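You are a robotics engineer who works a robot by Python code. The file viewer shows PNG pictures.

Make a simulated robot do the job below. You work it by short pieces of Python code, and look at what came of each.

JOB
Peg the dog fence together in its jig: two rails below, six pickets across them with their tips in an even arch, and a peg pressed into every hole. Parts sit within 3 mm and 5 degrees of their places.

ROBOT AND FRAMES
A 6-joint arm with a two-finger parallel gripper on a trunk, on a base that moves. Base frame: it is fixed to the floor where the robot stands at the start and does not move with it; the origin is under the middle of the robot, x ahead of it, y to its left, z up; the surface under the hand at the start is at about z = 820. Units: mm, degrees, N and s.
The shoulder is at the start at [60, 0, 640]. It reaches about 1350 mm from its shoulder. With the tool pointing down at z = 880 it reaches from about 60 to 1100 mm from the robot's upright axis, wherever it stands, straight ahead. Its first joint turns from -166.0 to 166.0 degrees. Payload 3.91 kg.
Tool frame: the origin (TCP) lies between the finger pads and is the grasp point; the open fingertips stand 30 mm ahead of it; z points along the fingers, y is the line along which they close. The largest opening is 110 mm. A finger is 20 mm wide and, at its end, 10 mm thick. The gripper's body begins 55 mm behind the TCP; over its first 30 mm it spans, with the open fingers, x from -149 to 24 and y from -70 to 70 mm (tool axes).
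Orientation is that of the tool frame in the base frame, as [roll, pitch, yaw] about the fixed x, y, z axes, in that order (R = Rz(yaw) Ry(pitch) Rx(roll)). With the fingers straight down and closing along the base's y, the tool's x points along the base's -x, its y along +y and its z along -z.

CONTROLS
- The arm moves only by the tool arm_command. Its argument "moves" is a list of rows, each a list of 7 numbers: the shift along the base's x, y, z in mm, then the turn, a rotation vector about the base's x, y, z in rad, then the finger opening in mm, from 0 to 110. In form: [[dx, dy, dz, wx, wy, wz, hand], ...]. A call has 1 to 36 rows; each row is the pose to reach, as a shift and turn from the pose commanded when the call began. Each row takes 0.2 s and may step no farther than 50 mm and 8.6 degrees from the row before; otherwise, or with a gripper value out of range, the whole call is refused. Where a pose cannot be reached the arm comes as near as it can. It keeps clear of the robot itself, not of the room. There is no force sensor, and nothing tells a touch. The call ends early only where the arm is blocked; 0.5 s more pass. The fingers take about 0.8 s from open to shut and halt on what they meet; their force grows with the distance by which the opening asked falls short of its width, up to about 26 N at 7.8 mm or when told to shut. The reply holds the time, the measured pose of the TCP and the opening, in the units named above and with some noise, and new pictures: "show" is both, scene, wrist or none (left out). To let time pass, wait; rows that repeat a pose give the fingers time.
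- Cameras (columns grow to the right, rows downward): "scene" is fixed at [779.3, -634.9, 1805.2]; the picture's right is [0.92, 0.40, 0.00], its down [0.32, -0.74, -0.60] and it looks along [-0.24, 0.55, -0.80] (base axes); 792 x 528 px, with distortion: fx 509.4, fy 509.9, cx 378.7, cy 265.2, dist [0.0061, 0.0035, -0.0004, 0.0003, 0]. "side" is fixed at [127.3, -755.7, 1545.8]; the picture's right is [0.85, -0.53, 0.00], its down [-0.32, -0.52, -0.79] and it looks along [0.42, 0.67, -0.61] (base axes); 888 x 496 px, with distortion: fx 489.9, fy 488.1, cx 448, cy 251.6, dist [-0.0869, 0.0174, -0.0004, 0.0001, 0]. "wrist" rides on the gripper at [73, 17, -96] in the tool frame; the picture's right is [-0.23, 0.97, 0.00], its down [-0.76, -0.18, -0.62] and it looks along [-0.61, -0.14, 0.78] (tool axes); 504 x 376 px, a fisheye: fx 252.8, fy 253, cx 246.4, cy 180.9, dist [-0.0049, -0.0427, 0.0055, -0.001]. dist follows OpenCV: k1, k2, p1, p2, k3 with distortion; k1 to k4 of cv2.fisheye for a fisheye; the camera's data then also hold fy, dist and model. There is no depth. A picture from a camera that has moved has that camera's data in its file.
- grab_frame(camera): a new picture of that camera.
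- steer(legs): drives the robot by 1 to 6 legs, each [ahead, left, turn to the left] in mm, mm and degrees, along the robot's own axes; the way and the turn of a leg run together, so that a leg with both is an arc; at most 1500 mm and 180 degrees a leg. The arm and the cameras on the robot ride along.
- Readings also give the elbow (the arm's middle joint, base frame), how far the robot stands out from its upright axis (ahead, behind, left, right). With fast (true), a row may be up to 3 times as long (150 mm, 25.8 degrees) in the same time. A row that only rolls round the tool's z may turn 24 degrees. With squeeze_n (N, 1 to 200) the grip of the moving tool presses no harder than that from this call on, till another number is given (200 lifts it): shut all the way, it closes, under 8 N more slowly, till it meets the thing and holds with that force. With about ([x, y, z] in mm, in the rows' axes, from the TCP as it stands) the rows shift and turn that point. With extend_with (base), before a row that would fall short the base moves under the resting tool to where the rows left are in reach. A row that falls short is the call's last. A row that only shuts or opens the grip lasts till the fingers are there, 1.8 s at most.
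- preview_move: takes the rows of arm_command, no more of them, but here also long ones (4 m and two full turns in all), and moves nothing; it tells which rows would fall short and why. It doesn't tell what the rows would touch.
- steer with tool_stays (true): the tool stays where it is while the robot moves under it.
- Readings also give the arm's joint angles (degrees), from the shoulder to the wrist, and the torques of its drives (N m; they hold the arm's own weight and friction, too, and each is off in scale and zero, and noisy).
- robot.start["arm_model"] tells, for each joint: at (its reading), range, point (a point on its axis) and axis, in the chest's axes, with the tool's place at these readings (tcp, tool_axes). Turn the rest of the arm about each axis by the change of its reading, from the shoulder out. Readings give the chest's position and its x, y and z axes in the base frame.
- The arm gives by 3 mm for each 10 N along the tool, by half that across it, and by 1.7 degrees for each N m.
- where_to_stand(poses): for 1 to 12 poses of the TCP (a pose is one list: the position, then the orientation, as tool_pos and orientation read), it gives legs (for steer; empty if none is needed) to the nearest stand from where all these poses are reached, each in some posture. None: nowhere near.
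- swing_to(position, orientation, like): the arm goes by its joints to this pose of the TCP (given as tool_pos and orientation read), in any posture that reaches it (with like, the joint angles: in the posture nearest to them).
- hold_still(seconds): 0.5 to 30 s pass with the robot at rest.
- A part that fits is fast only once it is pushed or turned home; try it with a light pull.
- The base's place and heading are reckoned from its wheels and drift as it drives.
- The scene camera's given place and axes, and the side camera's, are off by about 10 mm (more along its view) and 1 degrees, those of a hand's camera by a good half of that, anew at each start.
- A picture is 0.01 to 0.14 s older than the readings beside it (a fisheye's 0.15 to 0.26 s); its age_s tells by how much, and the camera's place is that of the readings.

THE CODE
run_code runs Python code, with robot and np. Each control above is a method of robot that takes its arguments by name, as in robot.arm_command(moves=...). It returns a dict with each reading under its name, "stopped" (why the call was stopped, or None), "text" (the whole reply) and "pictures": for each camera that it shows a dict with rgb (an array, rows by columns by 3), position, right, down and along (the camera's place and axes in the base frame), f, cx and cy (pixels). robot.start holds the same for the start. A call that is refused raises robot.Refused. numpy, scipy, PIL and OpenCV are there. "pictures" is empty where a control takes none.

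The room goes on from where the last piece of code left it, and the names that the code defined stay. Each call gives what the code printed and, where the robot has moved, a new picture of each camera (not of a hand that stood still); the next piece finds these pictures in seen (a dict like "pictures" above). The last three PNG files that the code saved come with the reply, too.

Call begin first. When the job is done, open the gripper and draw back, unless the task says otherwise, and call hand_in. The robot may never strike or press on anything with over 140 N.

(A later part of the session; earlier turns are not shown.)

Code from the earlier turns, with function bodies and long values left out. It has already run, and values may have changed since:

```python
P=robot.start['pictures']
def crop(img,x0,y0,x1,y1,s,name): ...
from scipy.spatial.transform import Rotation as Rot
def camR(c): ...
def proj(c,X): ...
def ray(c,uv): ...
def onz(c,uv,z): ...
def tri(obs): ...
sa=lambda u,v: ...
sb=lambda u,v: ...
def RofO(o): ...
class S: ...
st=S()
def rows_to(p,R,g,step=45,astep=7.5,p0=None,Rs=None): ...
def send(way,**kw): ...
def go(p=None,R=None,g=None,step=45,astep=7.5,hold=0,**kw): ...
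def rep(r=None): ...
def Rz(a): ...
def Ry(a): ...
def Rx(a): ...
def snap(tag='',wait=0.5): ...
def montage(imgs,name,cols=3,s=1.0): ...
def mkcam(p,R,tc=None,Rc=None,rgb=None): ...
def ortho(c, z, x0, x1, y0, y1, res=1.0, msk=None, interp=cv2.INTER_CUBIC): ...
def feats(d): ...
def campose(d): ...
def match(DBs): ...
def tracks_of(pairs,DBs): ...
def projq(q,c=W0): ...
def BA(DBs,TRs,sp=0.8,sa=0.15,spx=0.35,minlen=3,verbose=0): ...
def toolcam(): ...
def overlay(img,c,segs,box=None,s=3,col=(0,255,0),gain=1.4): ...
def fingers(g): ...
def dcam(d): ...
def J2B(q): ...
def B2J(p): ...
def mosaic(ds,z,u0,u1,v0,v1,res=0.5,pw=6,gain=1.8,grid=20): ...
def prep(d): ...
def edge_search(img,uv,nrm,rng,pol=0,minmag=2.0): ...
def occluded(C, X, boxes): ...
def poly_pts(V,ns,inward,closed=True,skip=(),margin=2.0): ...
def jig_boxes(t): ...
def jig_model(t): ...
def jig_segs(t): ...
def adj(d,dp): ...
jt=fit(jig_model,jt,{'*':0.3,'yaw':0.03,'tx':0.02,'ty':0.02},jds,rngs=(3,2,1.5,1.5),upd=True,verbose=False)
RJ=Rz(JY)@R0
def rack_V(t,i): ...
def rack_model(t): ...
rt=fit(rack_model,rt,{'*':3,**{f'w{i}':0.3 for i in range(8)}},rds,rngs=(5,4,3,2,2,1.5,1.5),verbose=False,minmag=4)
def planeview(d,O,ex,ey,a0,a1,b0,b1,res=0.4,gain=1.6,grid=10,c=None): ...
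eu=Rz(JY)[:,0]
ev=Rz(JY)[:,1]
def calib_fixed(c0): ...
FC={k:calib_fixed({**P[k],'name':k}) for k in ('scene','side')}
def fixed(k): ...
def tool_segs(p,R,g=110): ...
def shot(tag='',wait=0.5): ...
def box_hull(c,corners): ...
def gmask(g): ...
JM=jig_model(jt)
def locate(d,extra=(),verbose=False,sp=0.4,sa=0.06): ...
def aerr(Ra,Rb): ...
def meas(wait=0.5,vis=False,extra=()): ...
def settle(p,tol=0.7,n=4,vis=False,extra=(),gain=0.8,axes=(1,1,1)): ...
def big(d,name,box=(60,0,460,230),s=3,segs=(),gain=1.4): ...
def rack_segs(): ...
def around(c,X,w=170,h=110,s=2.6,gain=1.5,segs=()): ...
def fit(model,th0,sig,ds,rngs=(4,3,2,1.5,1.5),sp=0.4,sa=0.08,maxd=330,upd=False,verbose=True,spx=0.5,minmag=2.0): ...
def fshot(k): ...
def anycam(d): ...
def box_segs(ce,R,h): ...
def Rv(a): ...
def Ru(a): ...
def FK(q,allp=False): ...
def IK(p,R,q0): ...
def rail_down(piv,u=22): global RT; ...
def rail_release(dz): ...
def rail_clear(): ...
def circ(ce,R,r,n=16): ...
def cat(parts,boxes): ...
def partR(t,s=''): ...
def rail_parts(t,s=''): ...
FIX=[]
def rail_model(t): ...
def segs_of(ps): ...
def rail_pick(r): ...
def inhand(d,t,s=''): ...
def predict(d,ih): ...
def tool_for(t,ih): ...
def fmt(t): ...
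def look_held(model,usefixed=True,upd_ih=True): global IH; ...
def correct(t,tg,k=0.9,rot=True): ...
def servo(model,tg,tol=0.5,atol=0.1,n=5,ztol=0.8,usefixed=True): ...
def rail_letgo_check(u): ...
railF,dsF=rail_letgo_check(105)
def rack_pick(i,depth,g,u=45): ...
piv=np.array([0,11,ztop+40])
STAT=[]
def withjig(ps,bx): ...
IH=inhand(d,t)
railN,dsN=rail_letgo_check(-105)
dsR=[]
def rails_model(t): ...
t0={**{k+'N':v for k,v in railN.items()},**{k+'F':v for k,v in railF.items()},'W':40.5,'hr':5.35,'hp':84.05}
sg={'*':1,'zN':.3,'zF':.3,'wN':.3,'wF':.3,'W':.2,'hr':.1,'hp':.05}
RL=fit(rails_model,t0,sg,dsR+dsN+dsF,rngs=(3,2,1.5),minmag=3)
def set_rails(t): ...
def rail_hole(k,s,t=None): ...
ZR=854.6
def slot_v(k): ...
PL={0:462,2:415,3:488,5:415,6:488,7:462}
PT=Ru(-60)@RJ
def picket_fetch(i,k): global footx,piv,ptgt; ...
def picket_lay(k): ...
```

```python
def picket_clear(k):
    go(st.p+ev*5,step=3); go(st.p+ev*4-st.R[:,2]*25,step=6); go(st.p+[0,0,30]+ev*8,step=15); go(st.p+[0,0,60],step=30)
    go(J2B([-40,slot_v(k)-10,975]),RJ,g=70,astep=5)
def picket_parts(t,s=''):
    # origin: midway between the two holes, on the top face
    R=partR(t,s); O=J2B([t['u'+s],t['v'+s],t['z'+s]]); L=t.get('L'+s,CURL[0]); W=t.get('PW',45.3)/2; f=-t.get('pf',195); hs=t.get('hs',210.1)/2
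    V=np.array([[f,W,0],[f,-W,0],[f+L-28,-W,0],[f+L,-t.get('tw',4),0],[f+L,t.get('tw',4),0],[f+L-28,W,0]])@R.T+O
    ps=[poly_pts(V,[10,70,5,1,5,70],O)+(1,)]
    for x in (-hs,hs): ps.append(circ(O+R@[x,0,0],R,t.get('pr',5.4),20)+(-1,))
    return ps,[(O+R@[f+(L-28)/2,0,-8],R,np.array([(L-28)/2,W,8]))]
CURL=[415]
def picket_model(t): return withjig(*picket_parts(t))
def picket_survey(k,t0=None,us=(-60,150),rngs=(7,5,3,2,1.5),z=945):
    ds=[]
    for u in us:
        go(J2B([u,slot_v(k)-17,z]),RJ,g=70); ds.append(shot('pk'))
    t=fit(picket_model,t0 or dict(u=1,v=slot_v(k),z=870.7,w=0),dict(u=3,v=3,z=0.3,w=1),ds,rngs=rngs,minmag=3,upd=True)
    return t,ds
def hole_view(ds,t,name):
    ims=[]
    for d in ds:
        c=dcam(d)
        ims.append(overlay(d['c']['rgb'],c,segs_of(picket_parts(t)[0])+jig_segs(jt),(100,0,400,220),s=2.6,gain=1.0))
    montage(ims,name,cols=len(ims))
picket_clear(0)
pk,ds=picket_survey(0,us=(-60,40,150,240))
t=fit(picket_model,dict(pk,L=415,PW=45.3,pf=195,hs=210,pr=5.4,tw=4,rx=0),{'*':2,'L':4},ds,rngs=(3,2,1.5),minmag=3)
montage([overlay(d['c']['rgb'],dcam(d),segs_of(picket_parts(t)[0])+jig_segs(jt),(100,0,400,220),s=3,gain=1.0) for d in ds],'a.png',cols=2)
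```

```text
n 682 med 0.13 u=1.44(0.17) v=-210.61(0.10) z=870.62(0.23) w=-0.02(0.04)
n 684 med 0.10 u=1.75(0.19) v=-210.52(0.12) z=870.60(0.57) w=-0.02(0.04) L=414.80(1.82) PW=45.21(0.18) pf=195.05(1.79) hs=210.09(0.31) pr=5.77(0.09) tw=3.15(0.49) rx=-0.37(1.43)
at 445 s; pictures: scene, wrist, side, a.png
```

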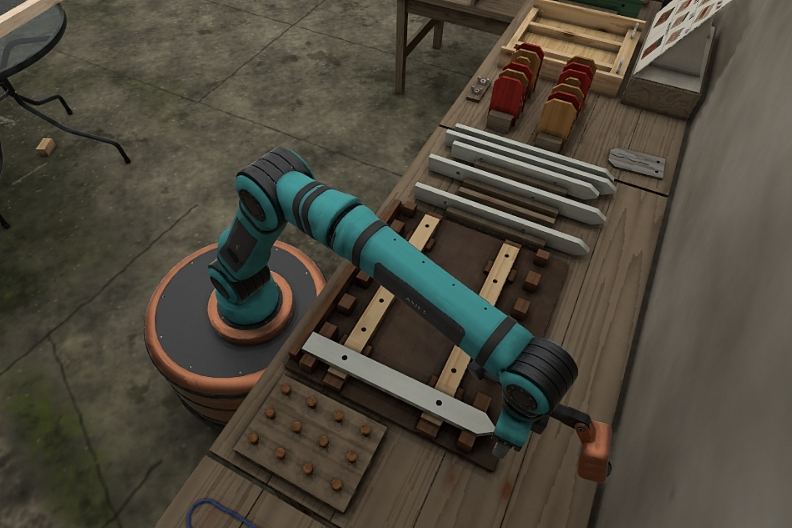

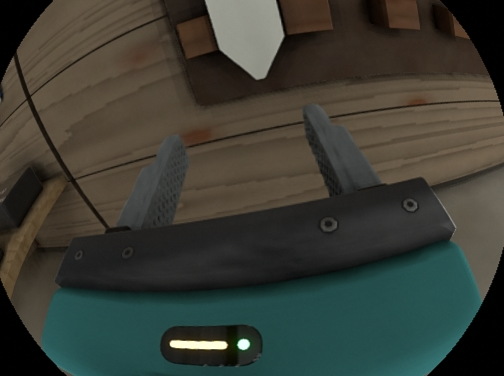

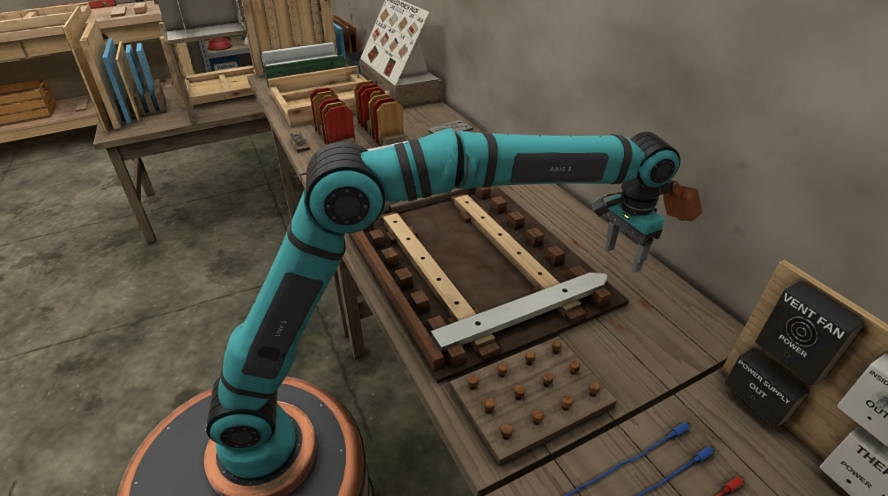

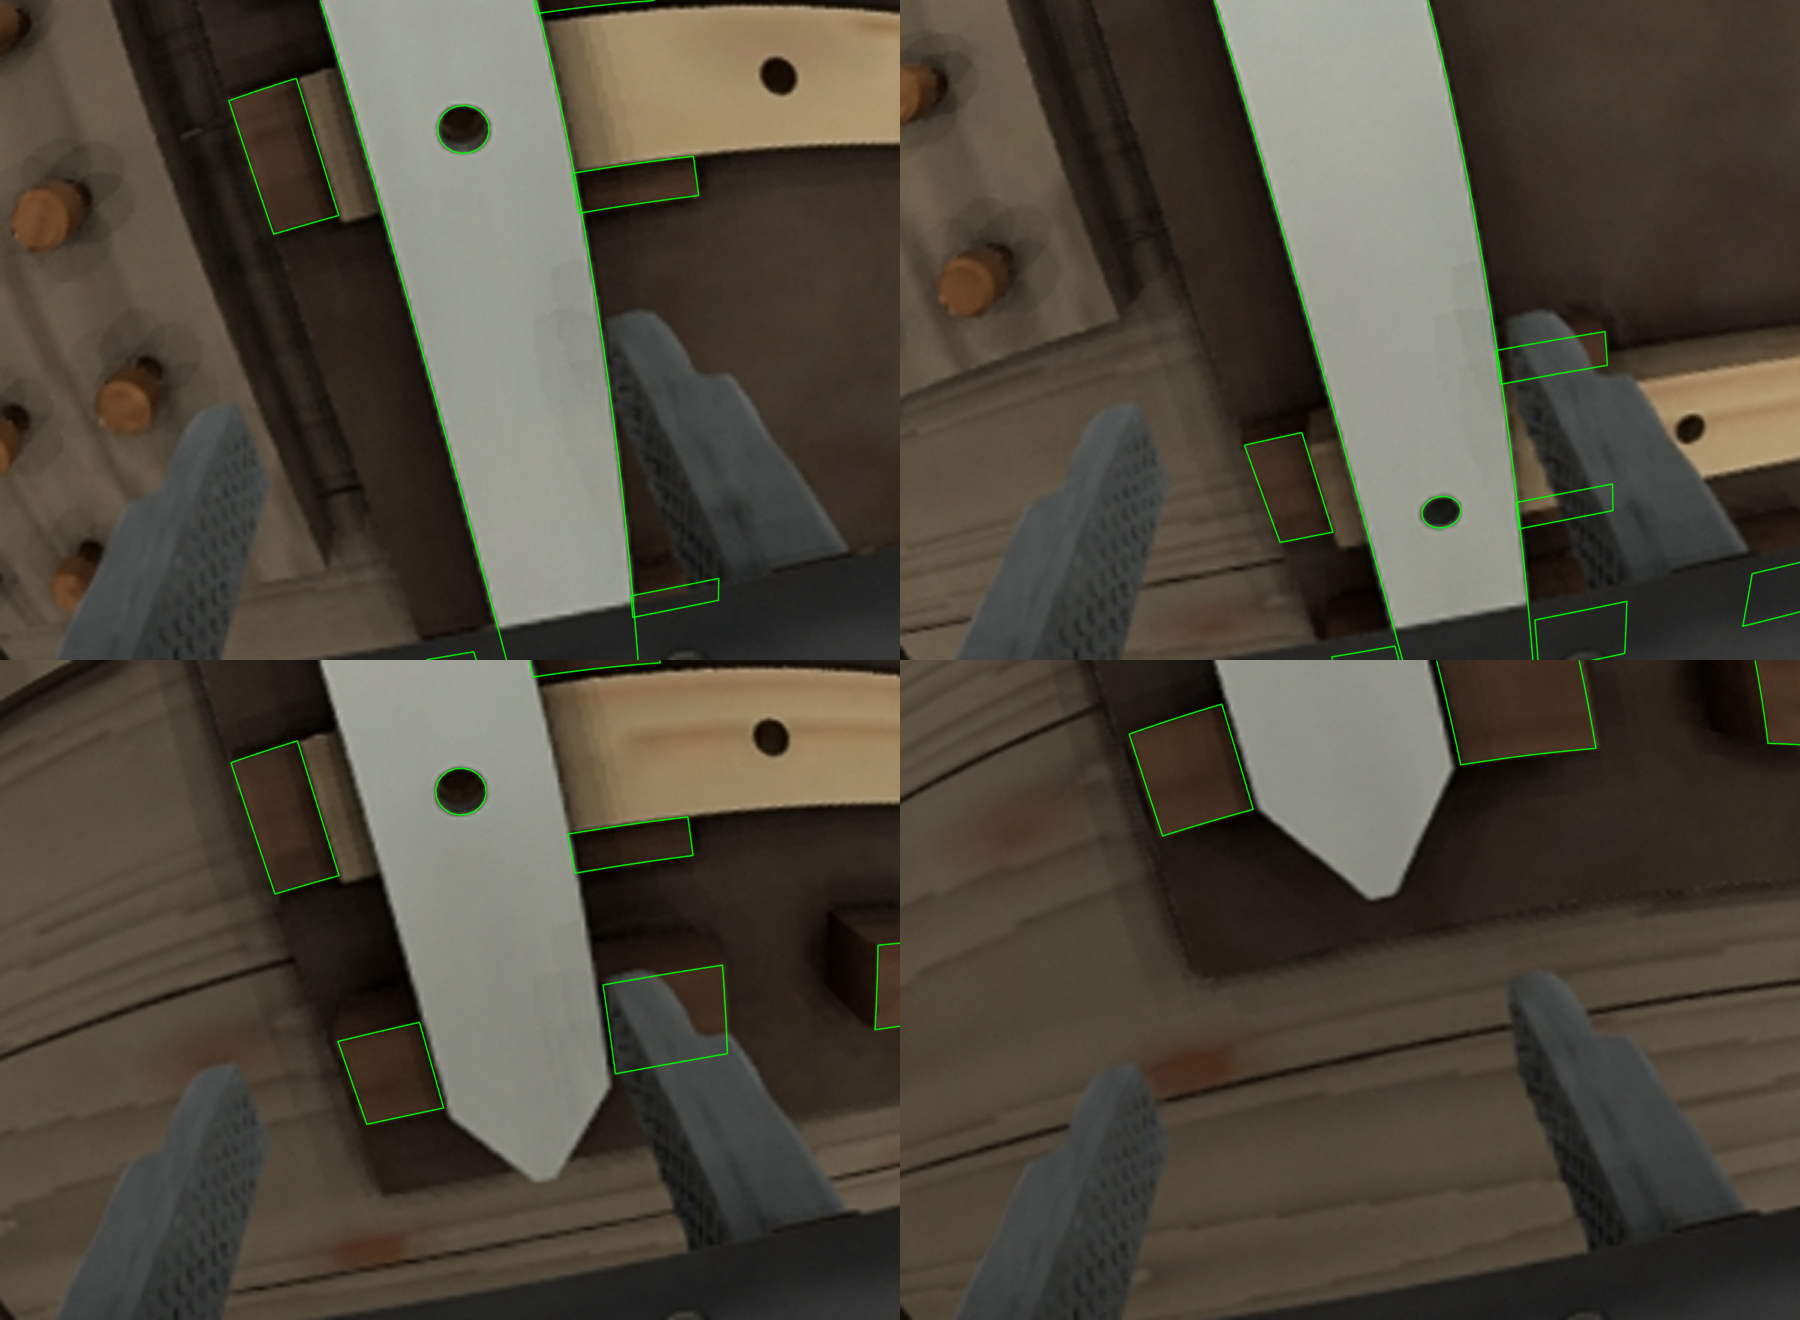

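```python
_pp=picket_parts
def picket_parts(t,s=''): return _pp({'pr':5.8,'tw':3,'PW':45.2,**t},s)
def picket_target(k):
    a,b=rail_hole(k,'N'),rail_hole(k,'F'); m=(a+b)/2
    return dict(u=m[0],v=m[1],z=870.6,w=np.degrees(np.arctan2(b[1]-a[1],b[0]-a[0])))
def picket_adjust(k,pk,L):
    global IH
    tg=picket_target(k); uc=pk['u']-195+L/2-5.5
    R=Rz(pk['w'])@RJ; pg=J2B([uc,pk['v'],878])
    go(np.r_[st.p[:2],max(st.p[2],935)]); go(pg+[0,0,55],R,g=60); go(pg+[0,0,28],step=15); settle(pg+[0,0,28],tol=1.2)
    go(st.p-[0,0,28],step=8); d=settle(pg,tol=0.5)
    go(g=0,hold=2); d=meas(); print('gap',d['gap'])
    t=fit(picket_model,dict(u=pk['u'],v=pk['v'],z=870.6,w=pk['w']),dict(u=0.05,v=0.7,z=0.1,w=0.3),[d,fshot('scene'),fshot('side')],rngs=(3,2,1.5),upd=True)
    IH=inhand(d,t)
    correct(dict(t),dict(tg,z=871.9),1.0)
    d,t=servo(picket_model,dict(tg,z=871.7),tol=0.3,atol=0.12,ztol=0.9,n=12)
    big(d,'b.png',s=2,segs=segs_of(picket_parts(t)[0]+STAT),box=(0,0,504,250))
    go(g=49,hold=1); go(g=60,hold=1); go(st.p+[0,0,30],step=8); go(st.p+[0,0,35])
    pk,ds=picket_survey(k,dict(tg),rngs=(4,3,2,1.5)); print('target',fmt(tg)); hole_view(ds,pk,'a.png')
    return pk,ds
go(J2B([150,-227,960]))
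pk,ds=picket_adjust(0,dict(pk,u=1.7),415)
```

```text
gap 44.6
n 2113 med 0.12 u=1.70(0.05) v=-210.53(0.18) z=870.59(0.10) w=-0.03(0.09)
   u=0.36 v=-210.40 z=871.35 w=-0.01 rx=0.18 ry=0.08
n 438 med 0.10 u=0.55(0.16) v=-210.55(0.12) z=870.59(0.25) w=-0.03(0.05)
target u=0.16 v=-210.65 z=870.60 w=0.02
at 466 s; pictures: scene, wrist, side, b.png, a.png
```

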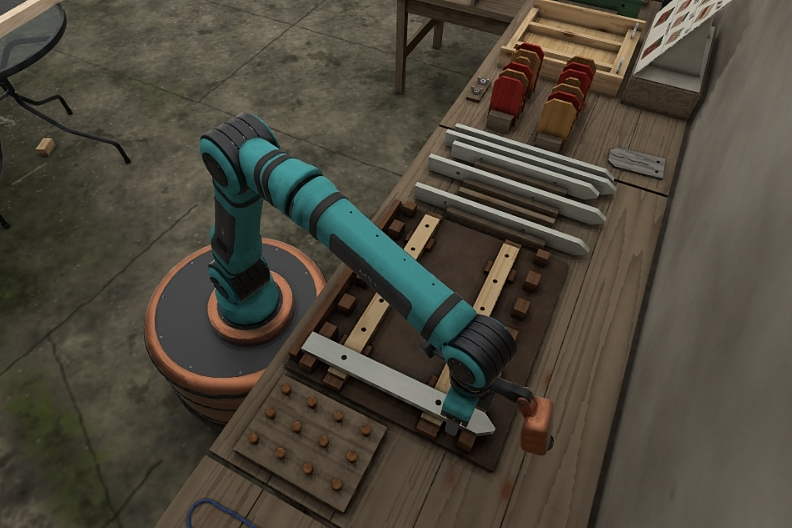

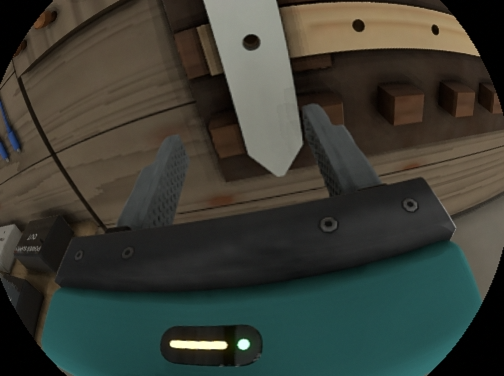

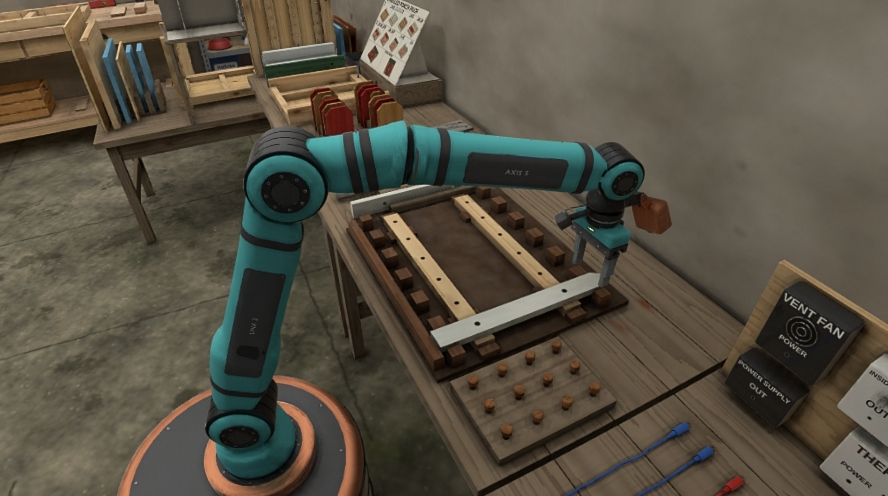

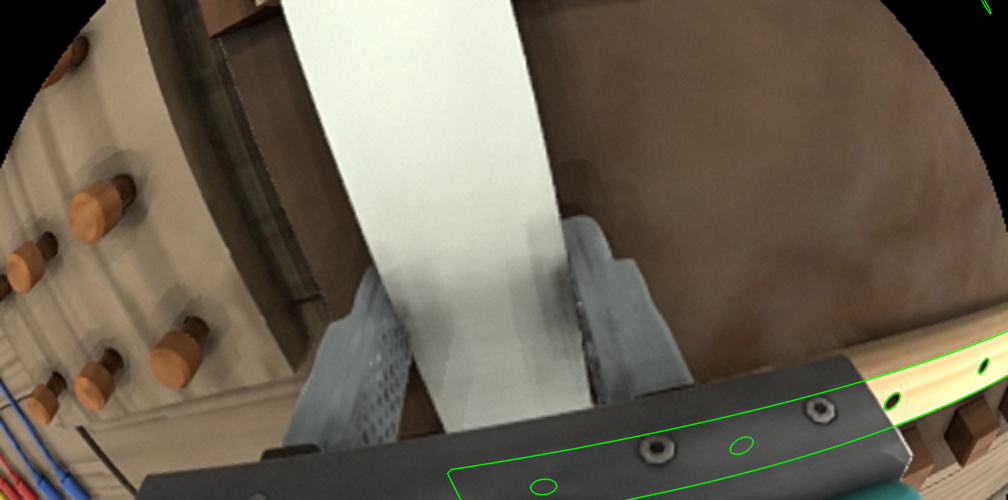

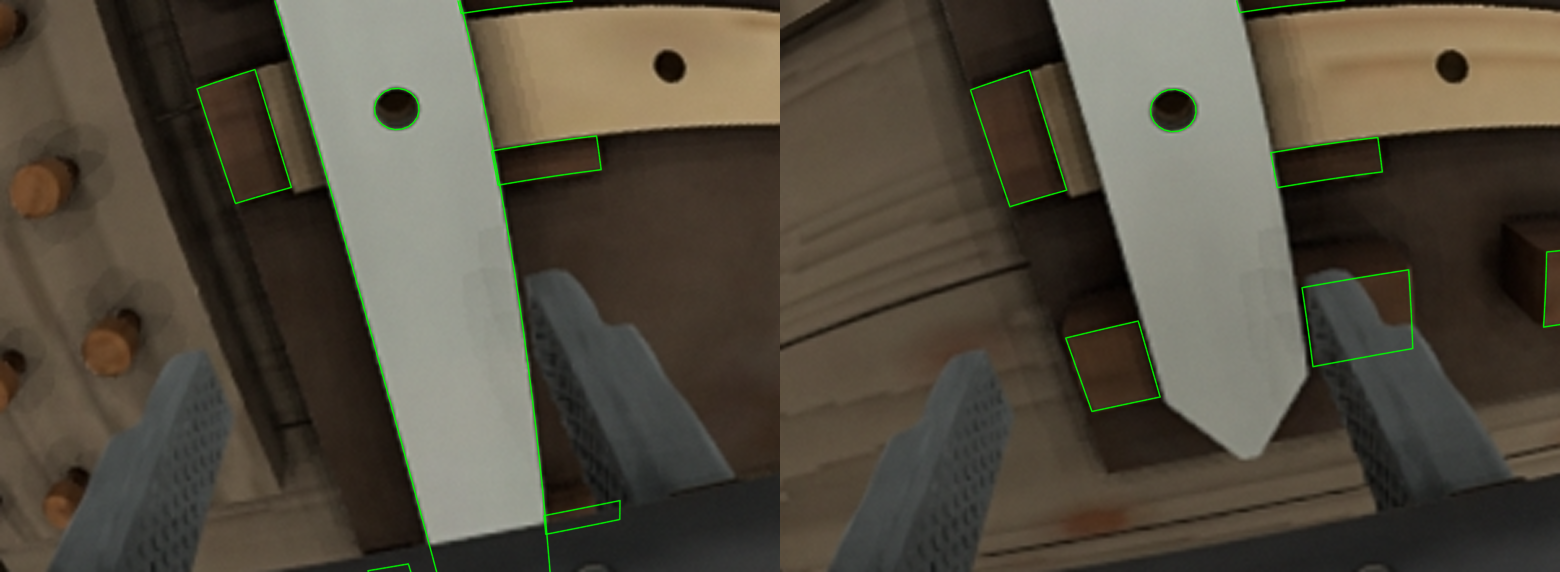

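```python
PK={0:dict(pk,L=415)}
def refresh_static():
    set_rails(RL)
    for k,t in PK.items():
        a,b=picket_parts(t); STAT.extend(a); FIX.extend(b)
refresh_static()
def picket_fetch(i,k):
    global piv,ptgt,footx
    ztop,b=rack_pick(i,16,29,u=39.5)
    footx=39.5-rt[f'a{i}']; piv=np.array([0,8,ztop+45]); CURL[0]=PL[i]
    ptgt=J2B([-194.7+footx,slot_v(k)-16.8,ZR])-PT@piv
    q=ptgt+[0,0,110]
    go(np.r_[q[:2],1000],step=35); go(q,PT,step=25,astep=4); go(ptgt+[0,0,30],step=15); d=settle(ptgt+[0,0,30],tol=0.9)
    print('ang',aerr(d['Rt'],PT)); rep()
    sg=box_segs(d['pt']+d['Rt']@[footx-(PL[i]-28)/2,0,ztop+22.5],d['Rt'],np.array([(PL[i]-28)/2,8,22.5]))
    montage([around(fixed(c),J2B([10,slot_v(k)+30,900]),segs=sg) for c in ('scene','side')],'a.png',cols=2)
    return d
d=picket_fetch(0,1)
```

```text
gap 15.5 at [ 38.59 315.98 887.76]
ang [ 0.17 -0.02  0.01]
t 493.1 pos [659.8, -118.4, 920.8] err [0.82 0.08 1.88] aerr [ 0.2  -0.01  0.04] gap 15.5 q [-5.4, 5.2, 0.0, 110.9, -59.0, 84.5, 27.3] tq [-2.26, -34.15, -0.25, -20.15, -1.16, 0.33, 0.41]
at 493 s; pictures: scene, wrist, side, b.png, a.png
```

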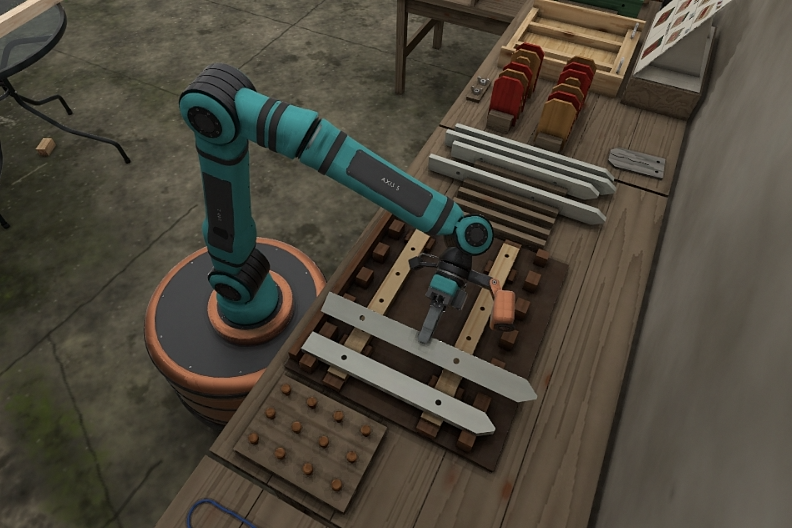

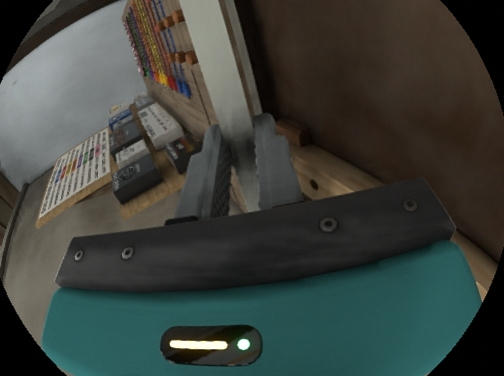

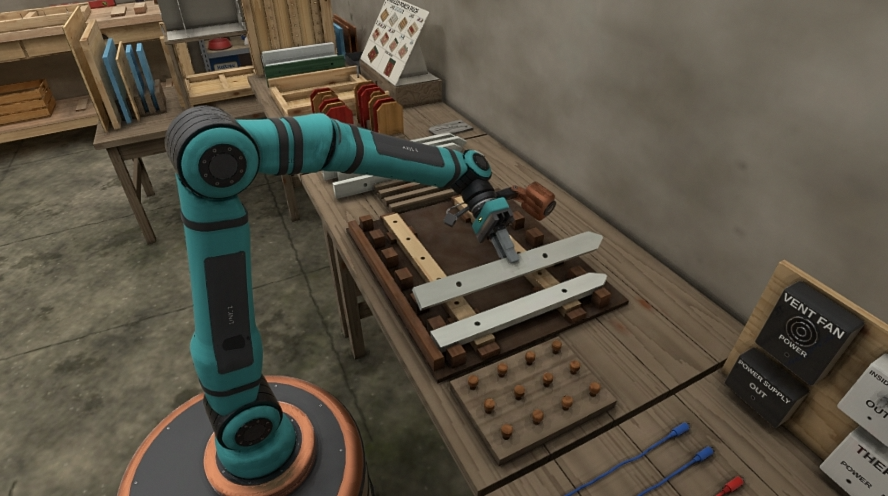

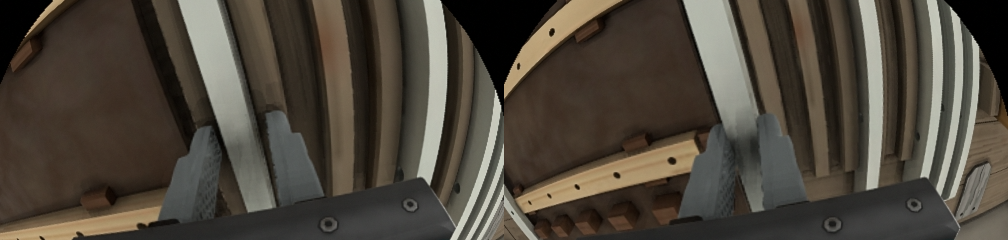

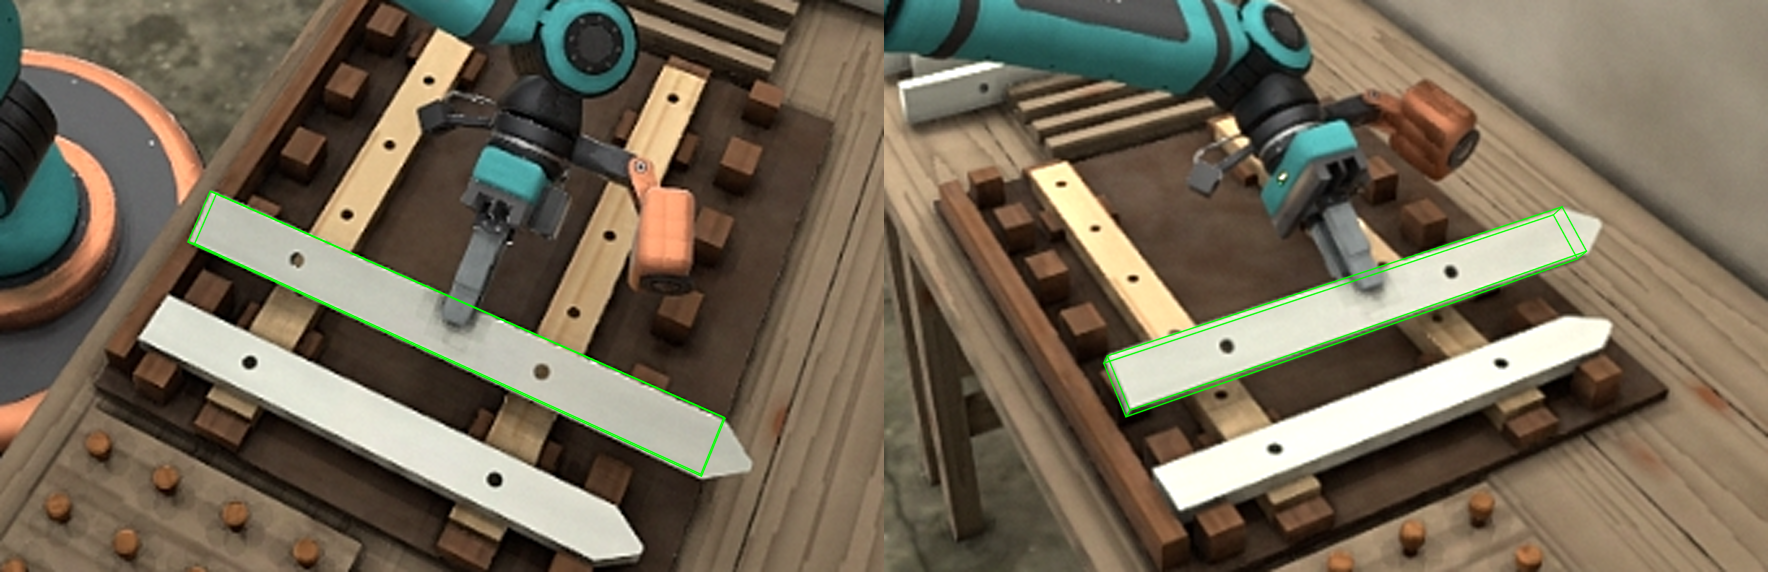

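```python
footx-=0.9; ptgt=ptgt-0.9*eu
picket_lay(1); picket_clear(1)
pk,ds=picket_survey(1,dict(u=0.3,v=slot_v(1)-0.5,z=870.6,w=0)); print('target',fmt(picket_target(1))); hole_view(ds,pk,'c.png')
```

```text
pivot [array([-195.28,  -17.5 ,    0.3 ]), array([ 29.3 , -17.15,   0.99]), array([179.71, -16.91,   1.46])]
contact pt [30.21 22.93 -2.36] tip z 835.0771924751413 gap 73.5
t 507.9 pos [658.4, -132.5, 891.0] err [ 0.85 -0.46  0.88] aerr [-0.5   0.03 -0.06] gap 73.5 q [-4.3, 6.2, 0.0, 113.3, -60.3, 82.2, 29.8] tq [-2.33, -33.77, -0.54, -18.89, -0.82, 0.25, 0.4]
n 640 med 0.10 u=0.46(0.16) v=-126.55(0.10) z=870.56(0.25) w=-0.04(0.04)
target u=0.07 v=-126.59 z=870.60 w=0.02
at 518 s; pictures: scene, wrist, side, a.png, b.png, c.png
```

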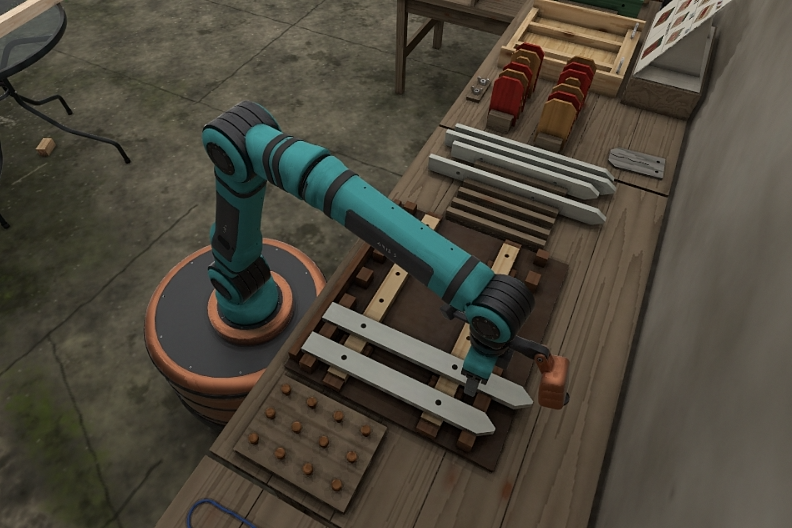

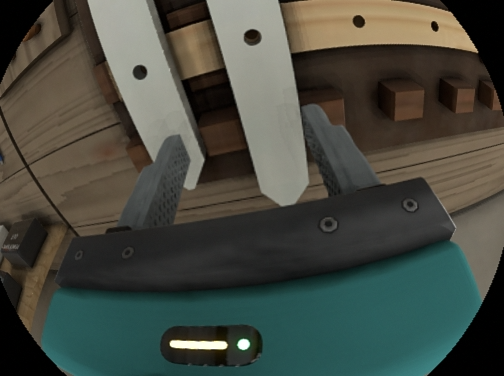

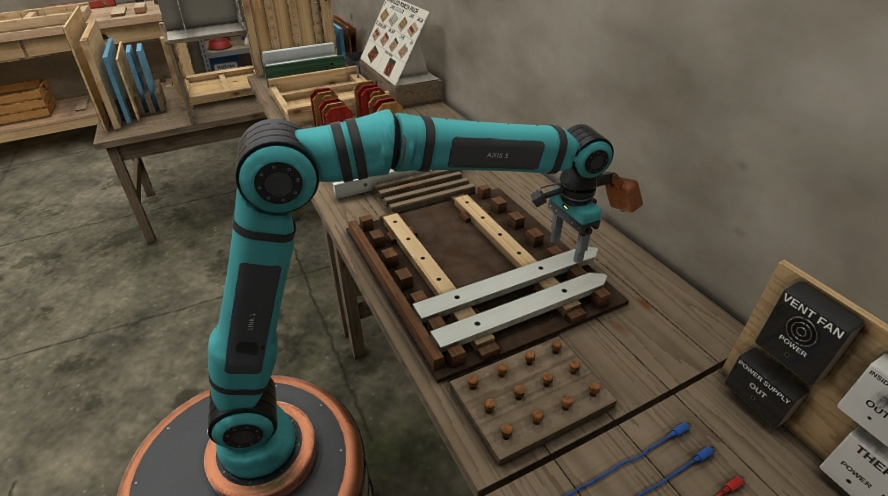

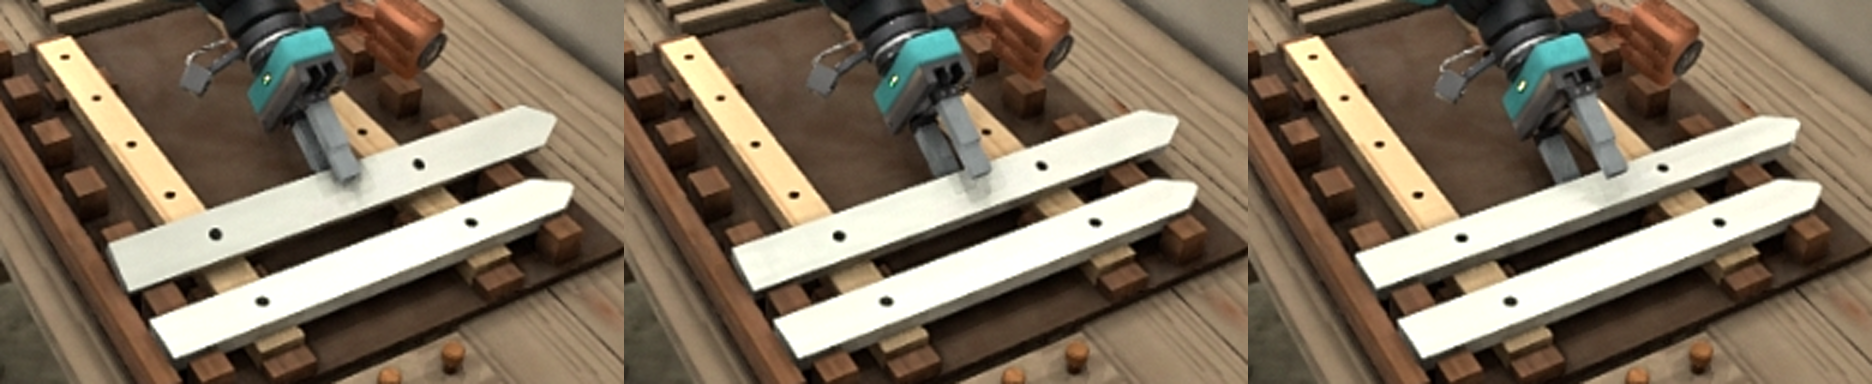

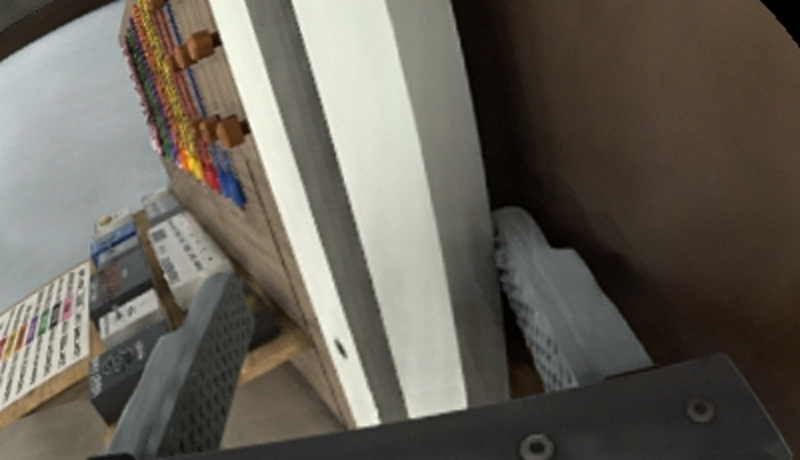

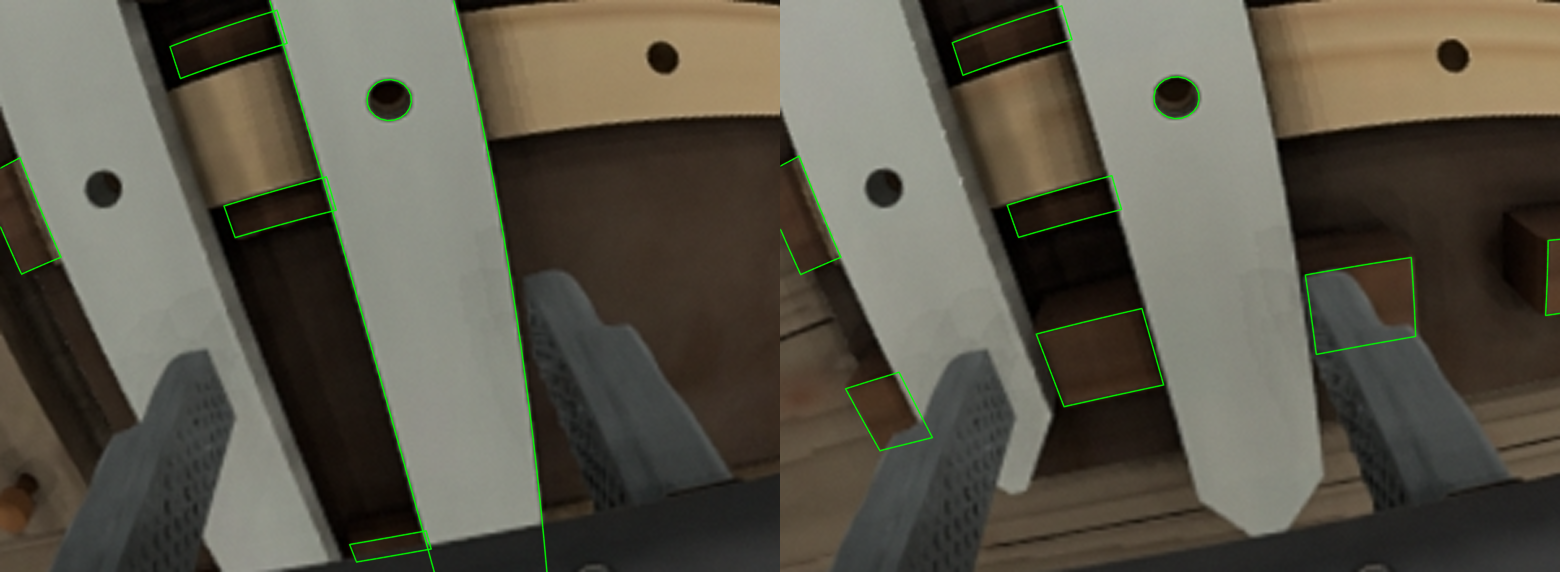

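```python
PK[1]=dict(pk,L=462); refresh_static()
def rack_pick(i,depth,g,u=45):
    pg=J2B([u,rt[f'v{i}'],rt[f'z{i}']-depth+30])
    go(np.r_[st.p[:2],max(st.p[2],985)])
    go(np.r_[pg[:2],985],RJ,g=g); go(pg+[0,0,32],step=20); d=settle(pg+[0,0,32])
    go(st.p-[0,0,32],step=10); d0=settle(pg,tol=0.8); a=d0['c']['rgb']
    go(g=0,hold=2); d=meas(); pm=(d['pt']+d0['pt'])/2; print('gap',d['gap'],'at',B2J(pm)); ztop=pm[2]-rt[f'z{i}']
    assert 13<d['gap']<17
    go(st.p+[0,0,30],step=8); go(st.p+[0,0,70],step=20); b=meas()
    return ztop,B2J(pm)[0]
def picket_fetch(i,k):
    global piv,ptgt,footx
    ztop,ug=rack_pick(i,16,29,u=39.5)
    footx=ug-rt[f'a{i}']; piv=np.array([0,8,ztop+45]); CURL[0]=PL[i]
    ptgt=J2B([-195.1+footx,slot_v(k)-16.8,ZR])-PT@piv
    q=ptgt+[0,0,110]
    go(np.r_[q[:2],1000],step=35); go(q,PT,step=25,astep=4); go(ptgt+[0,0,30],step=15); d=settle(ptgt+[0,0,30],tol=0.9)
    print('ang',aerr(d['Rt'],PT)); rep()
    sg=box_segs(d['pt']+d['Rt']@[footx-(PL[i]-28)/2,0,ztop+22.5],d['Rt'],np.array([(PL[i]-28)/2,8,22.5]))
    montage([around(fixed(c),J2B([10,slot_v(k)+30,900]),segs=sg) for c in ('scene','side')],'a.png',cols=2)
    return d
d=picket_fetch(3,2)
```

```text
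gap 15.6 at [ 38.54 434.63 888.52]
ang [-0.06 -0.43 -0.05]
t 553.8 pos [676.6, -34.1, 922.9] err [ 0.36 -0.69  2.25] aerr [-0.03 -0.4  -0.06] gap 15.6 q [-12.8, 7.9, 0.0, 107.5, -56.1, 90.4, 30.6] tq [-2.21, -37.06, -0.19, -19.92, -1.12, 0.41, 0.44]
at 554 s; pictures: scene, wrist, side, a.png
```

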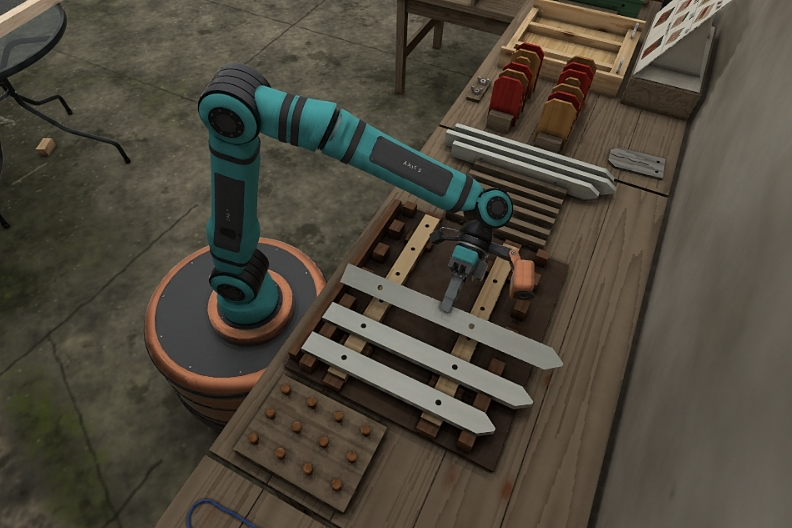

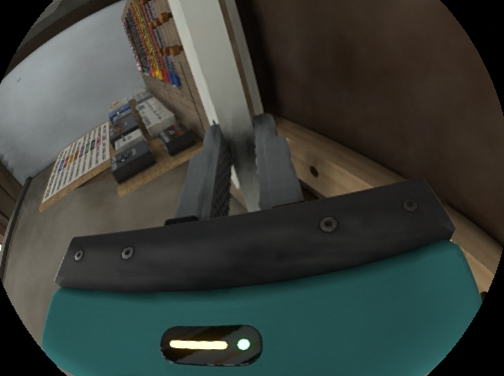

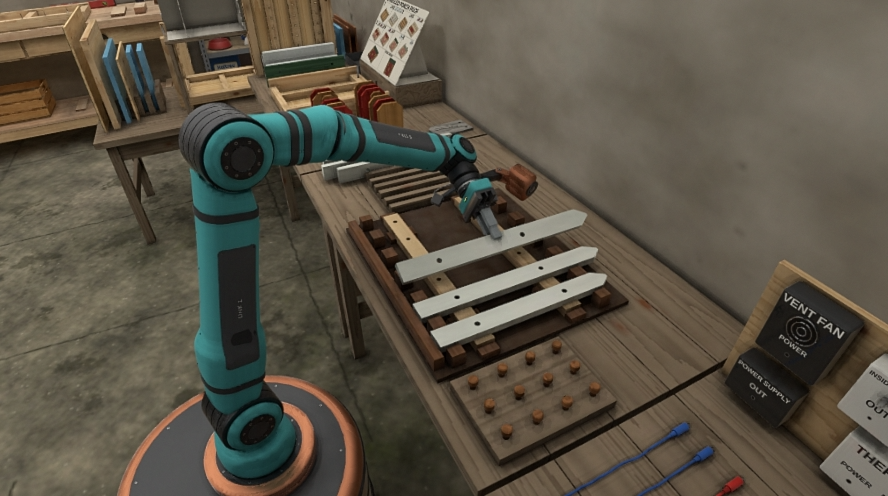

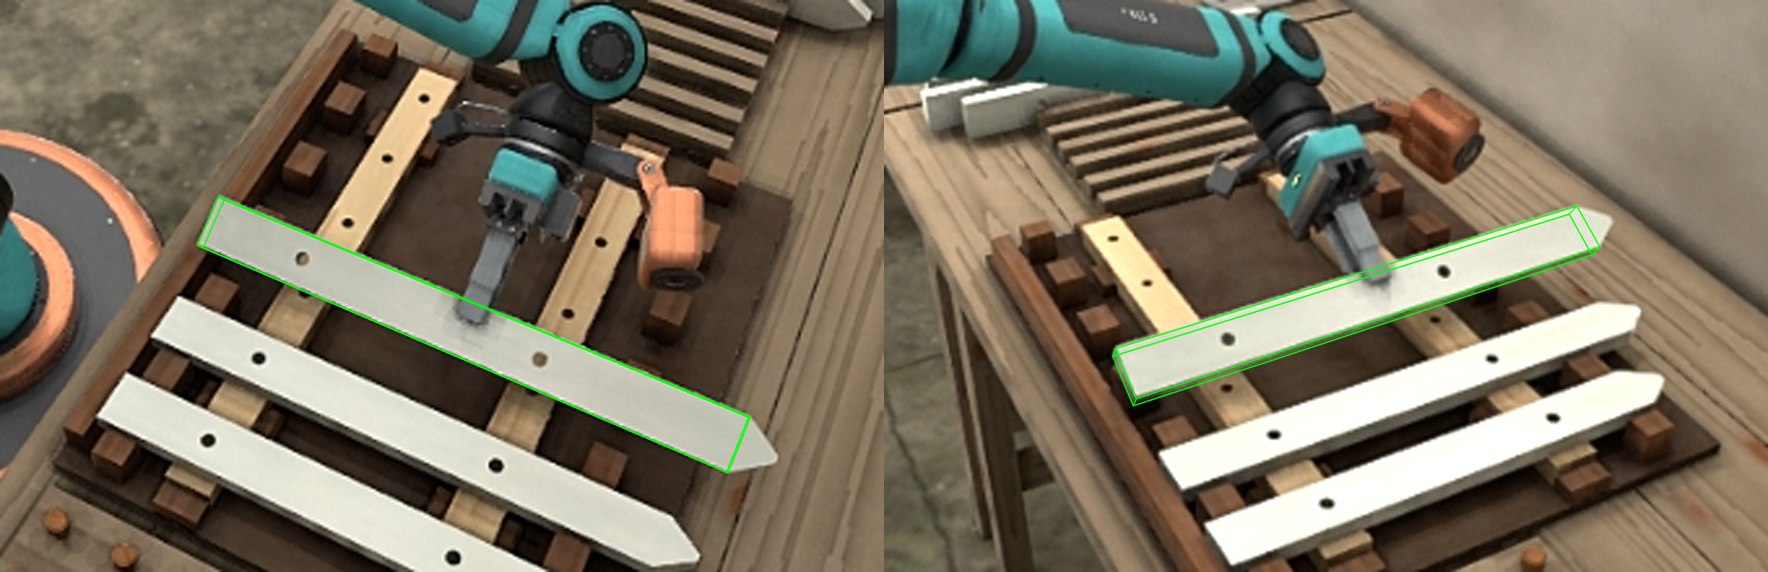

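```python
def level():
    for i in range(2):
        d=meas(); e=aerr(PT,d['Rt'])
        if np.abs(e[1:]).max()<0.22: break
        go(R=Rot.from_rotvec(np.radians(e*[0,0.7,0.7])).as_matrix()@st.R)
def lay_and_check(k):
    level(); picket_lay(k); picket_clear(k)
    pk,ds=picket_survey(k,dict(u=0.3,v=slot_v(k)-0.5,z=870.6,w=0)); print('target',fmt(picket_target(k))); hole_view(ds,pk,'b.png'); return pk
pk=lay_and_check(2)
```

```text
pivot [array([-194.73,  -16.54,    3.26]), array([ 42.68, -16.55,   2.75]), array([180.27, -16.55,   2.46])]
contact pt [41.93 21.98  0.04] tip z 837.8427547950807 gap 74.1
t 571.4 pos [675.8, -48.8, 893.7] err [ 1.29 -1.29  0.82] aerr [ 0.01 -0.2  -0.09] gap 74.1 q [-11.5, 8.7, 0.0, 109.7, -56.5, 88.0, 32.0] tq [-1.76, -37.51, -0.42, -19.41, -1.09, 0.48, 0.4]
n 841 med 0.10 u=0.09(0.15) v=-42.36(0.10) z=870.62(0.26) w=-0.04(0.04)
target u=-0.02 v=-42.54 z=870.60 w=0.02
at 583 s; pictures: scene, wrist, side, a.png, b.png
```

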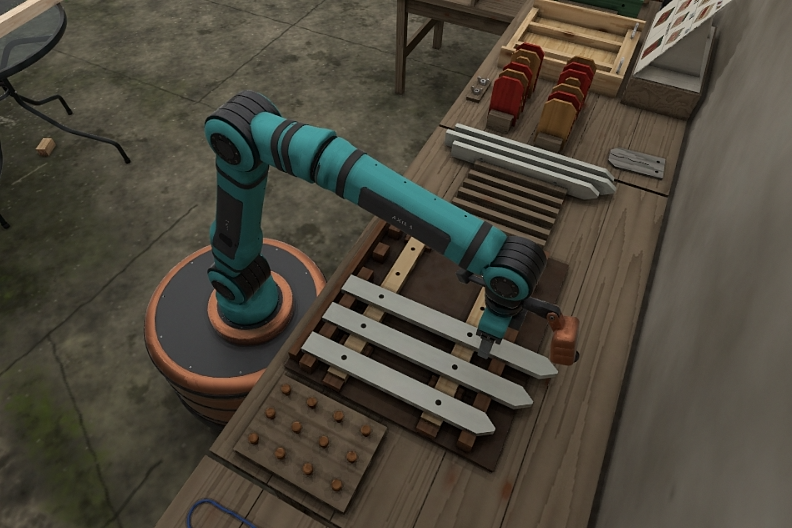

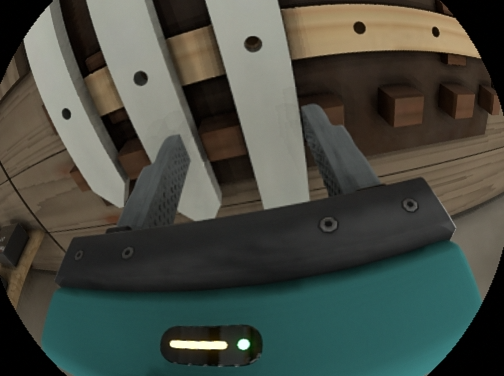

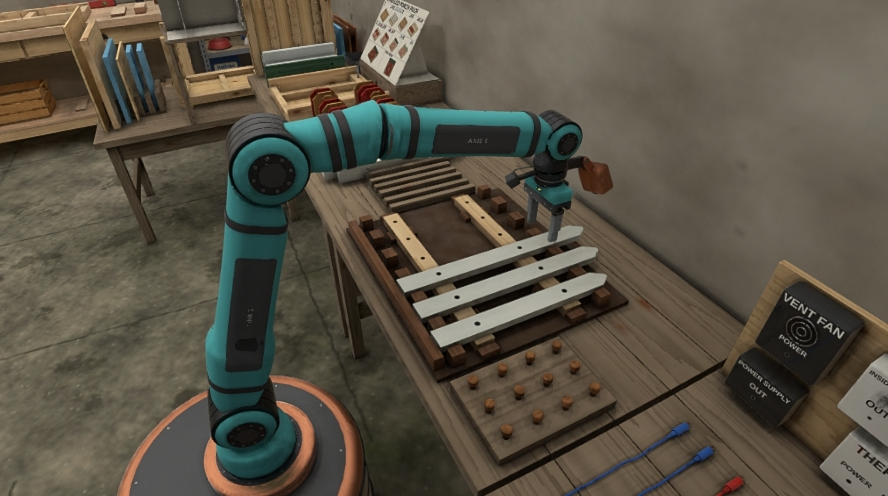

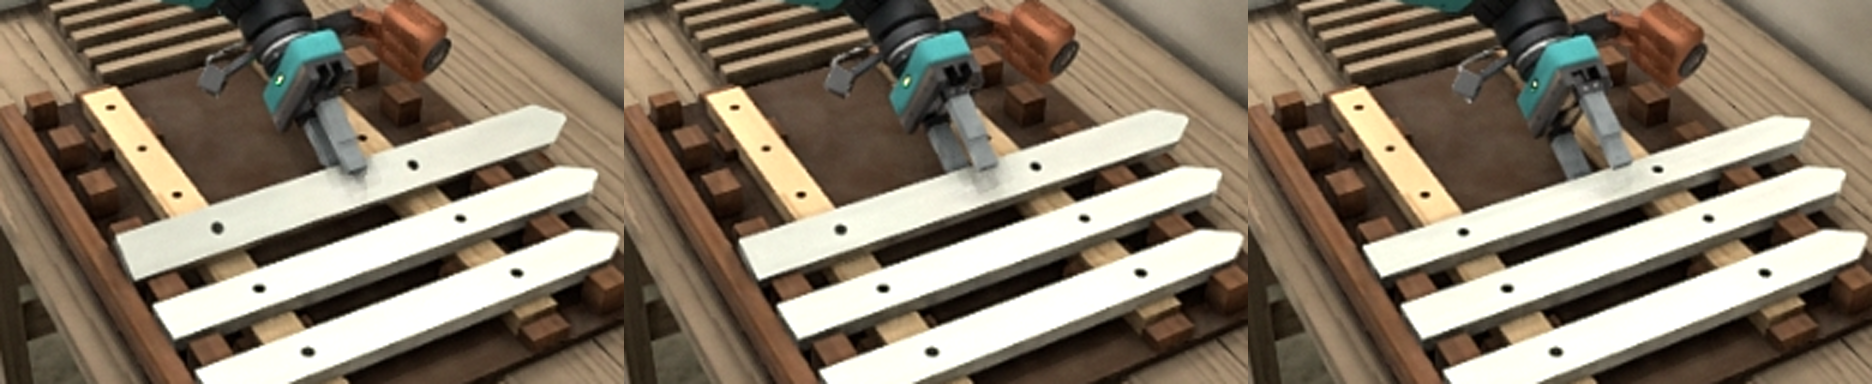

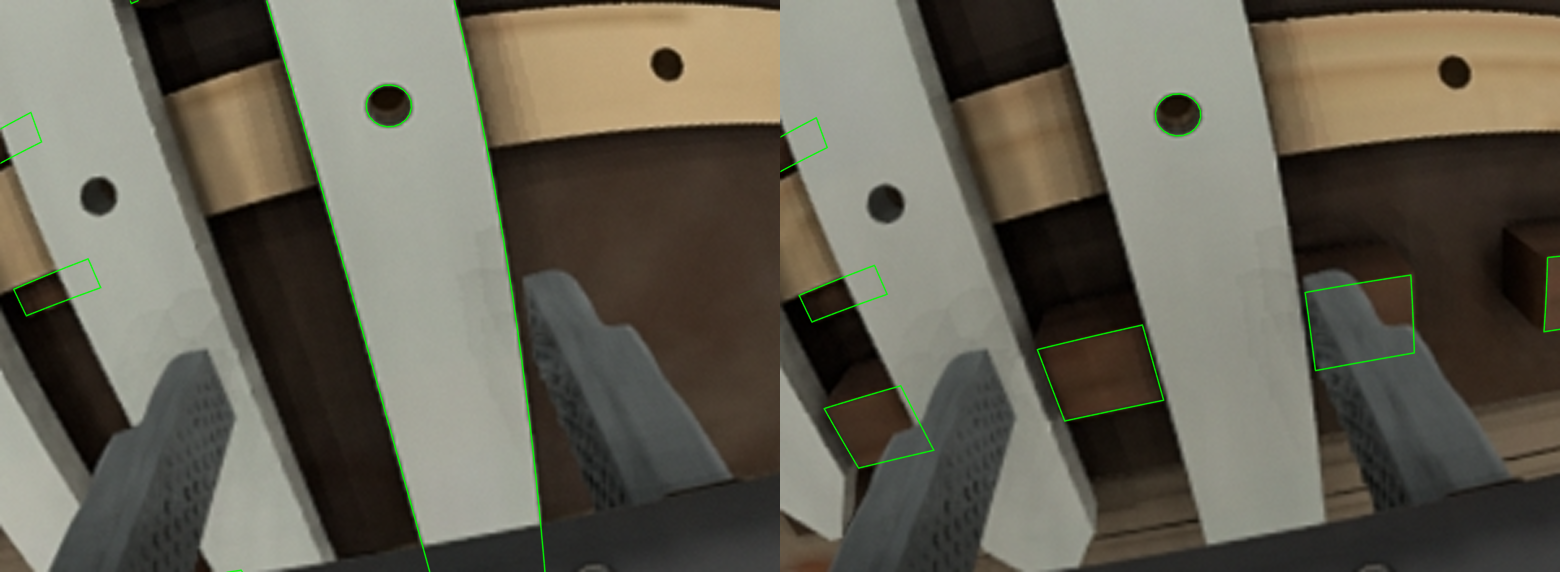

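```python
PK[2]=dict(pk,L=488); refresh_static()
cs=dict(FC['scene'],rgb=P['scene']['rgb']); cd=dict(FC['side'],rgb=P['side']['rgb'])
for nm,a,b in [('yellow top L',sa(916,4),(381,103)),('yellow top R',sa(985,10),(398,101)),('yellow stop',sa(925,105),sb(295,90)),('red top',(510,79),(341,105)),('red stop',sa(790,42),sb(138,102))]:
    X,e=tri([(cs,a),(cd,b)]); print(nm,B2J(X),np.round(e,1))
a,b=fixed('scene'),fixed('side')
def handbox(i):
    p=J2B([39.5,rt[f'v{i}'],888]); return tool_segs(p,RJ,29)
montage([around(c,J2B([60,640,900]),w=110,h=80,s=4,segs=handbox(7)) for c in (a,b)],'a.png',cols=2)
```

```text
yellow top L [ 38.5  651.36 991.74] [3.4 3.4]
yellow top R [101.7  674.28 984.49] [1.9 1.9]
yellow stop [ 75.63 682.12 856.99] [1.4 1.4]
red top [-79.81 697.28 993.21] [0.3 0.3]
red stop [-83.85 716.25 861.23] [0.6 0.6]
at 583 s; pictures: a.png
```

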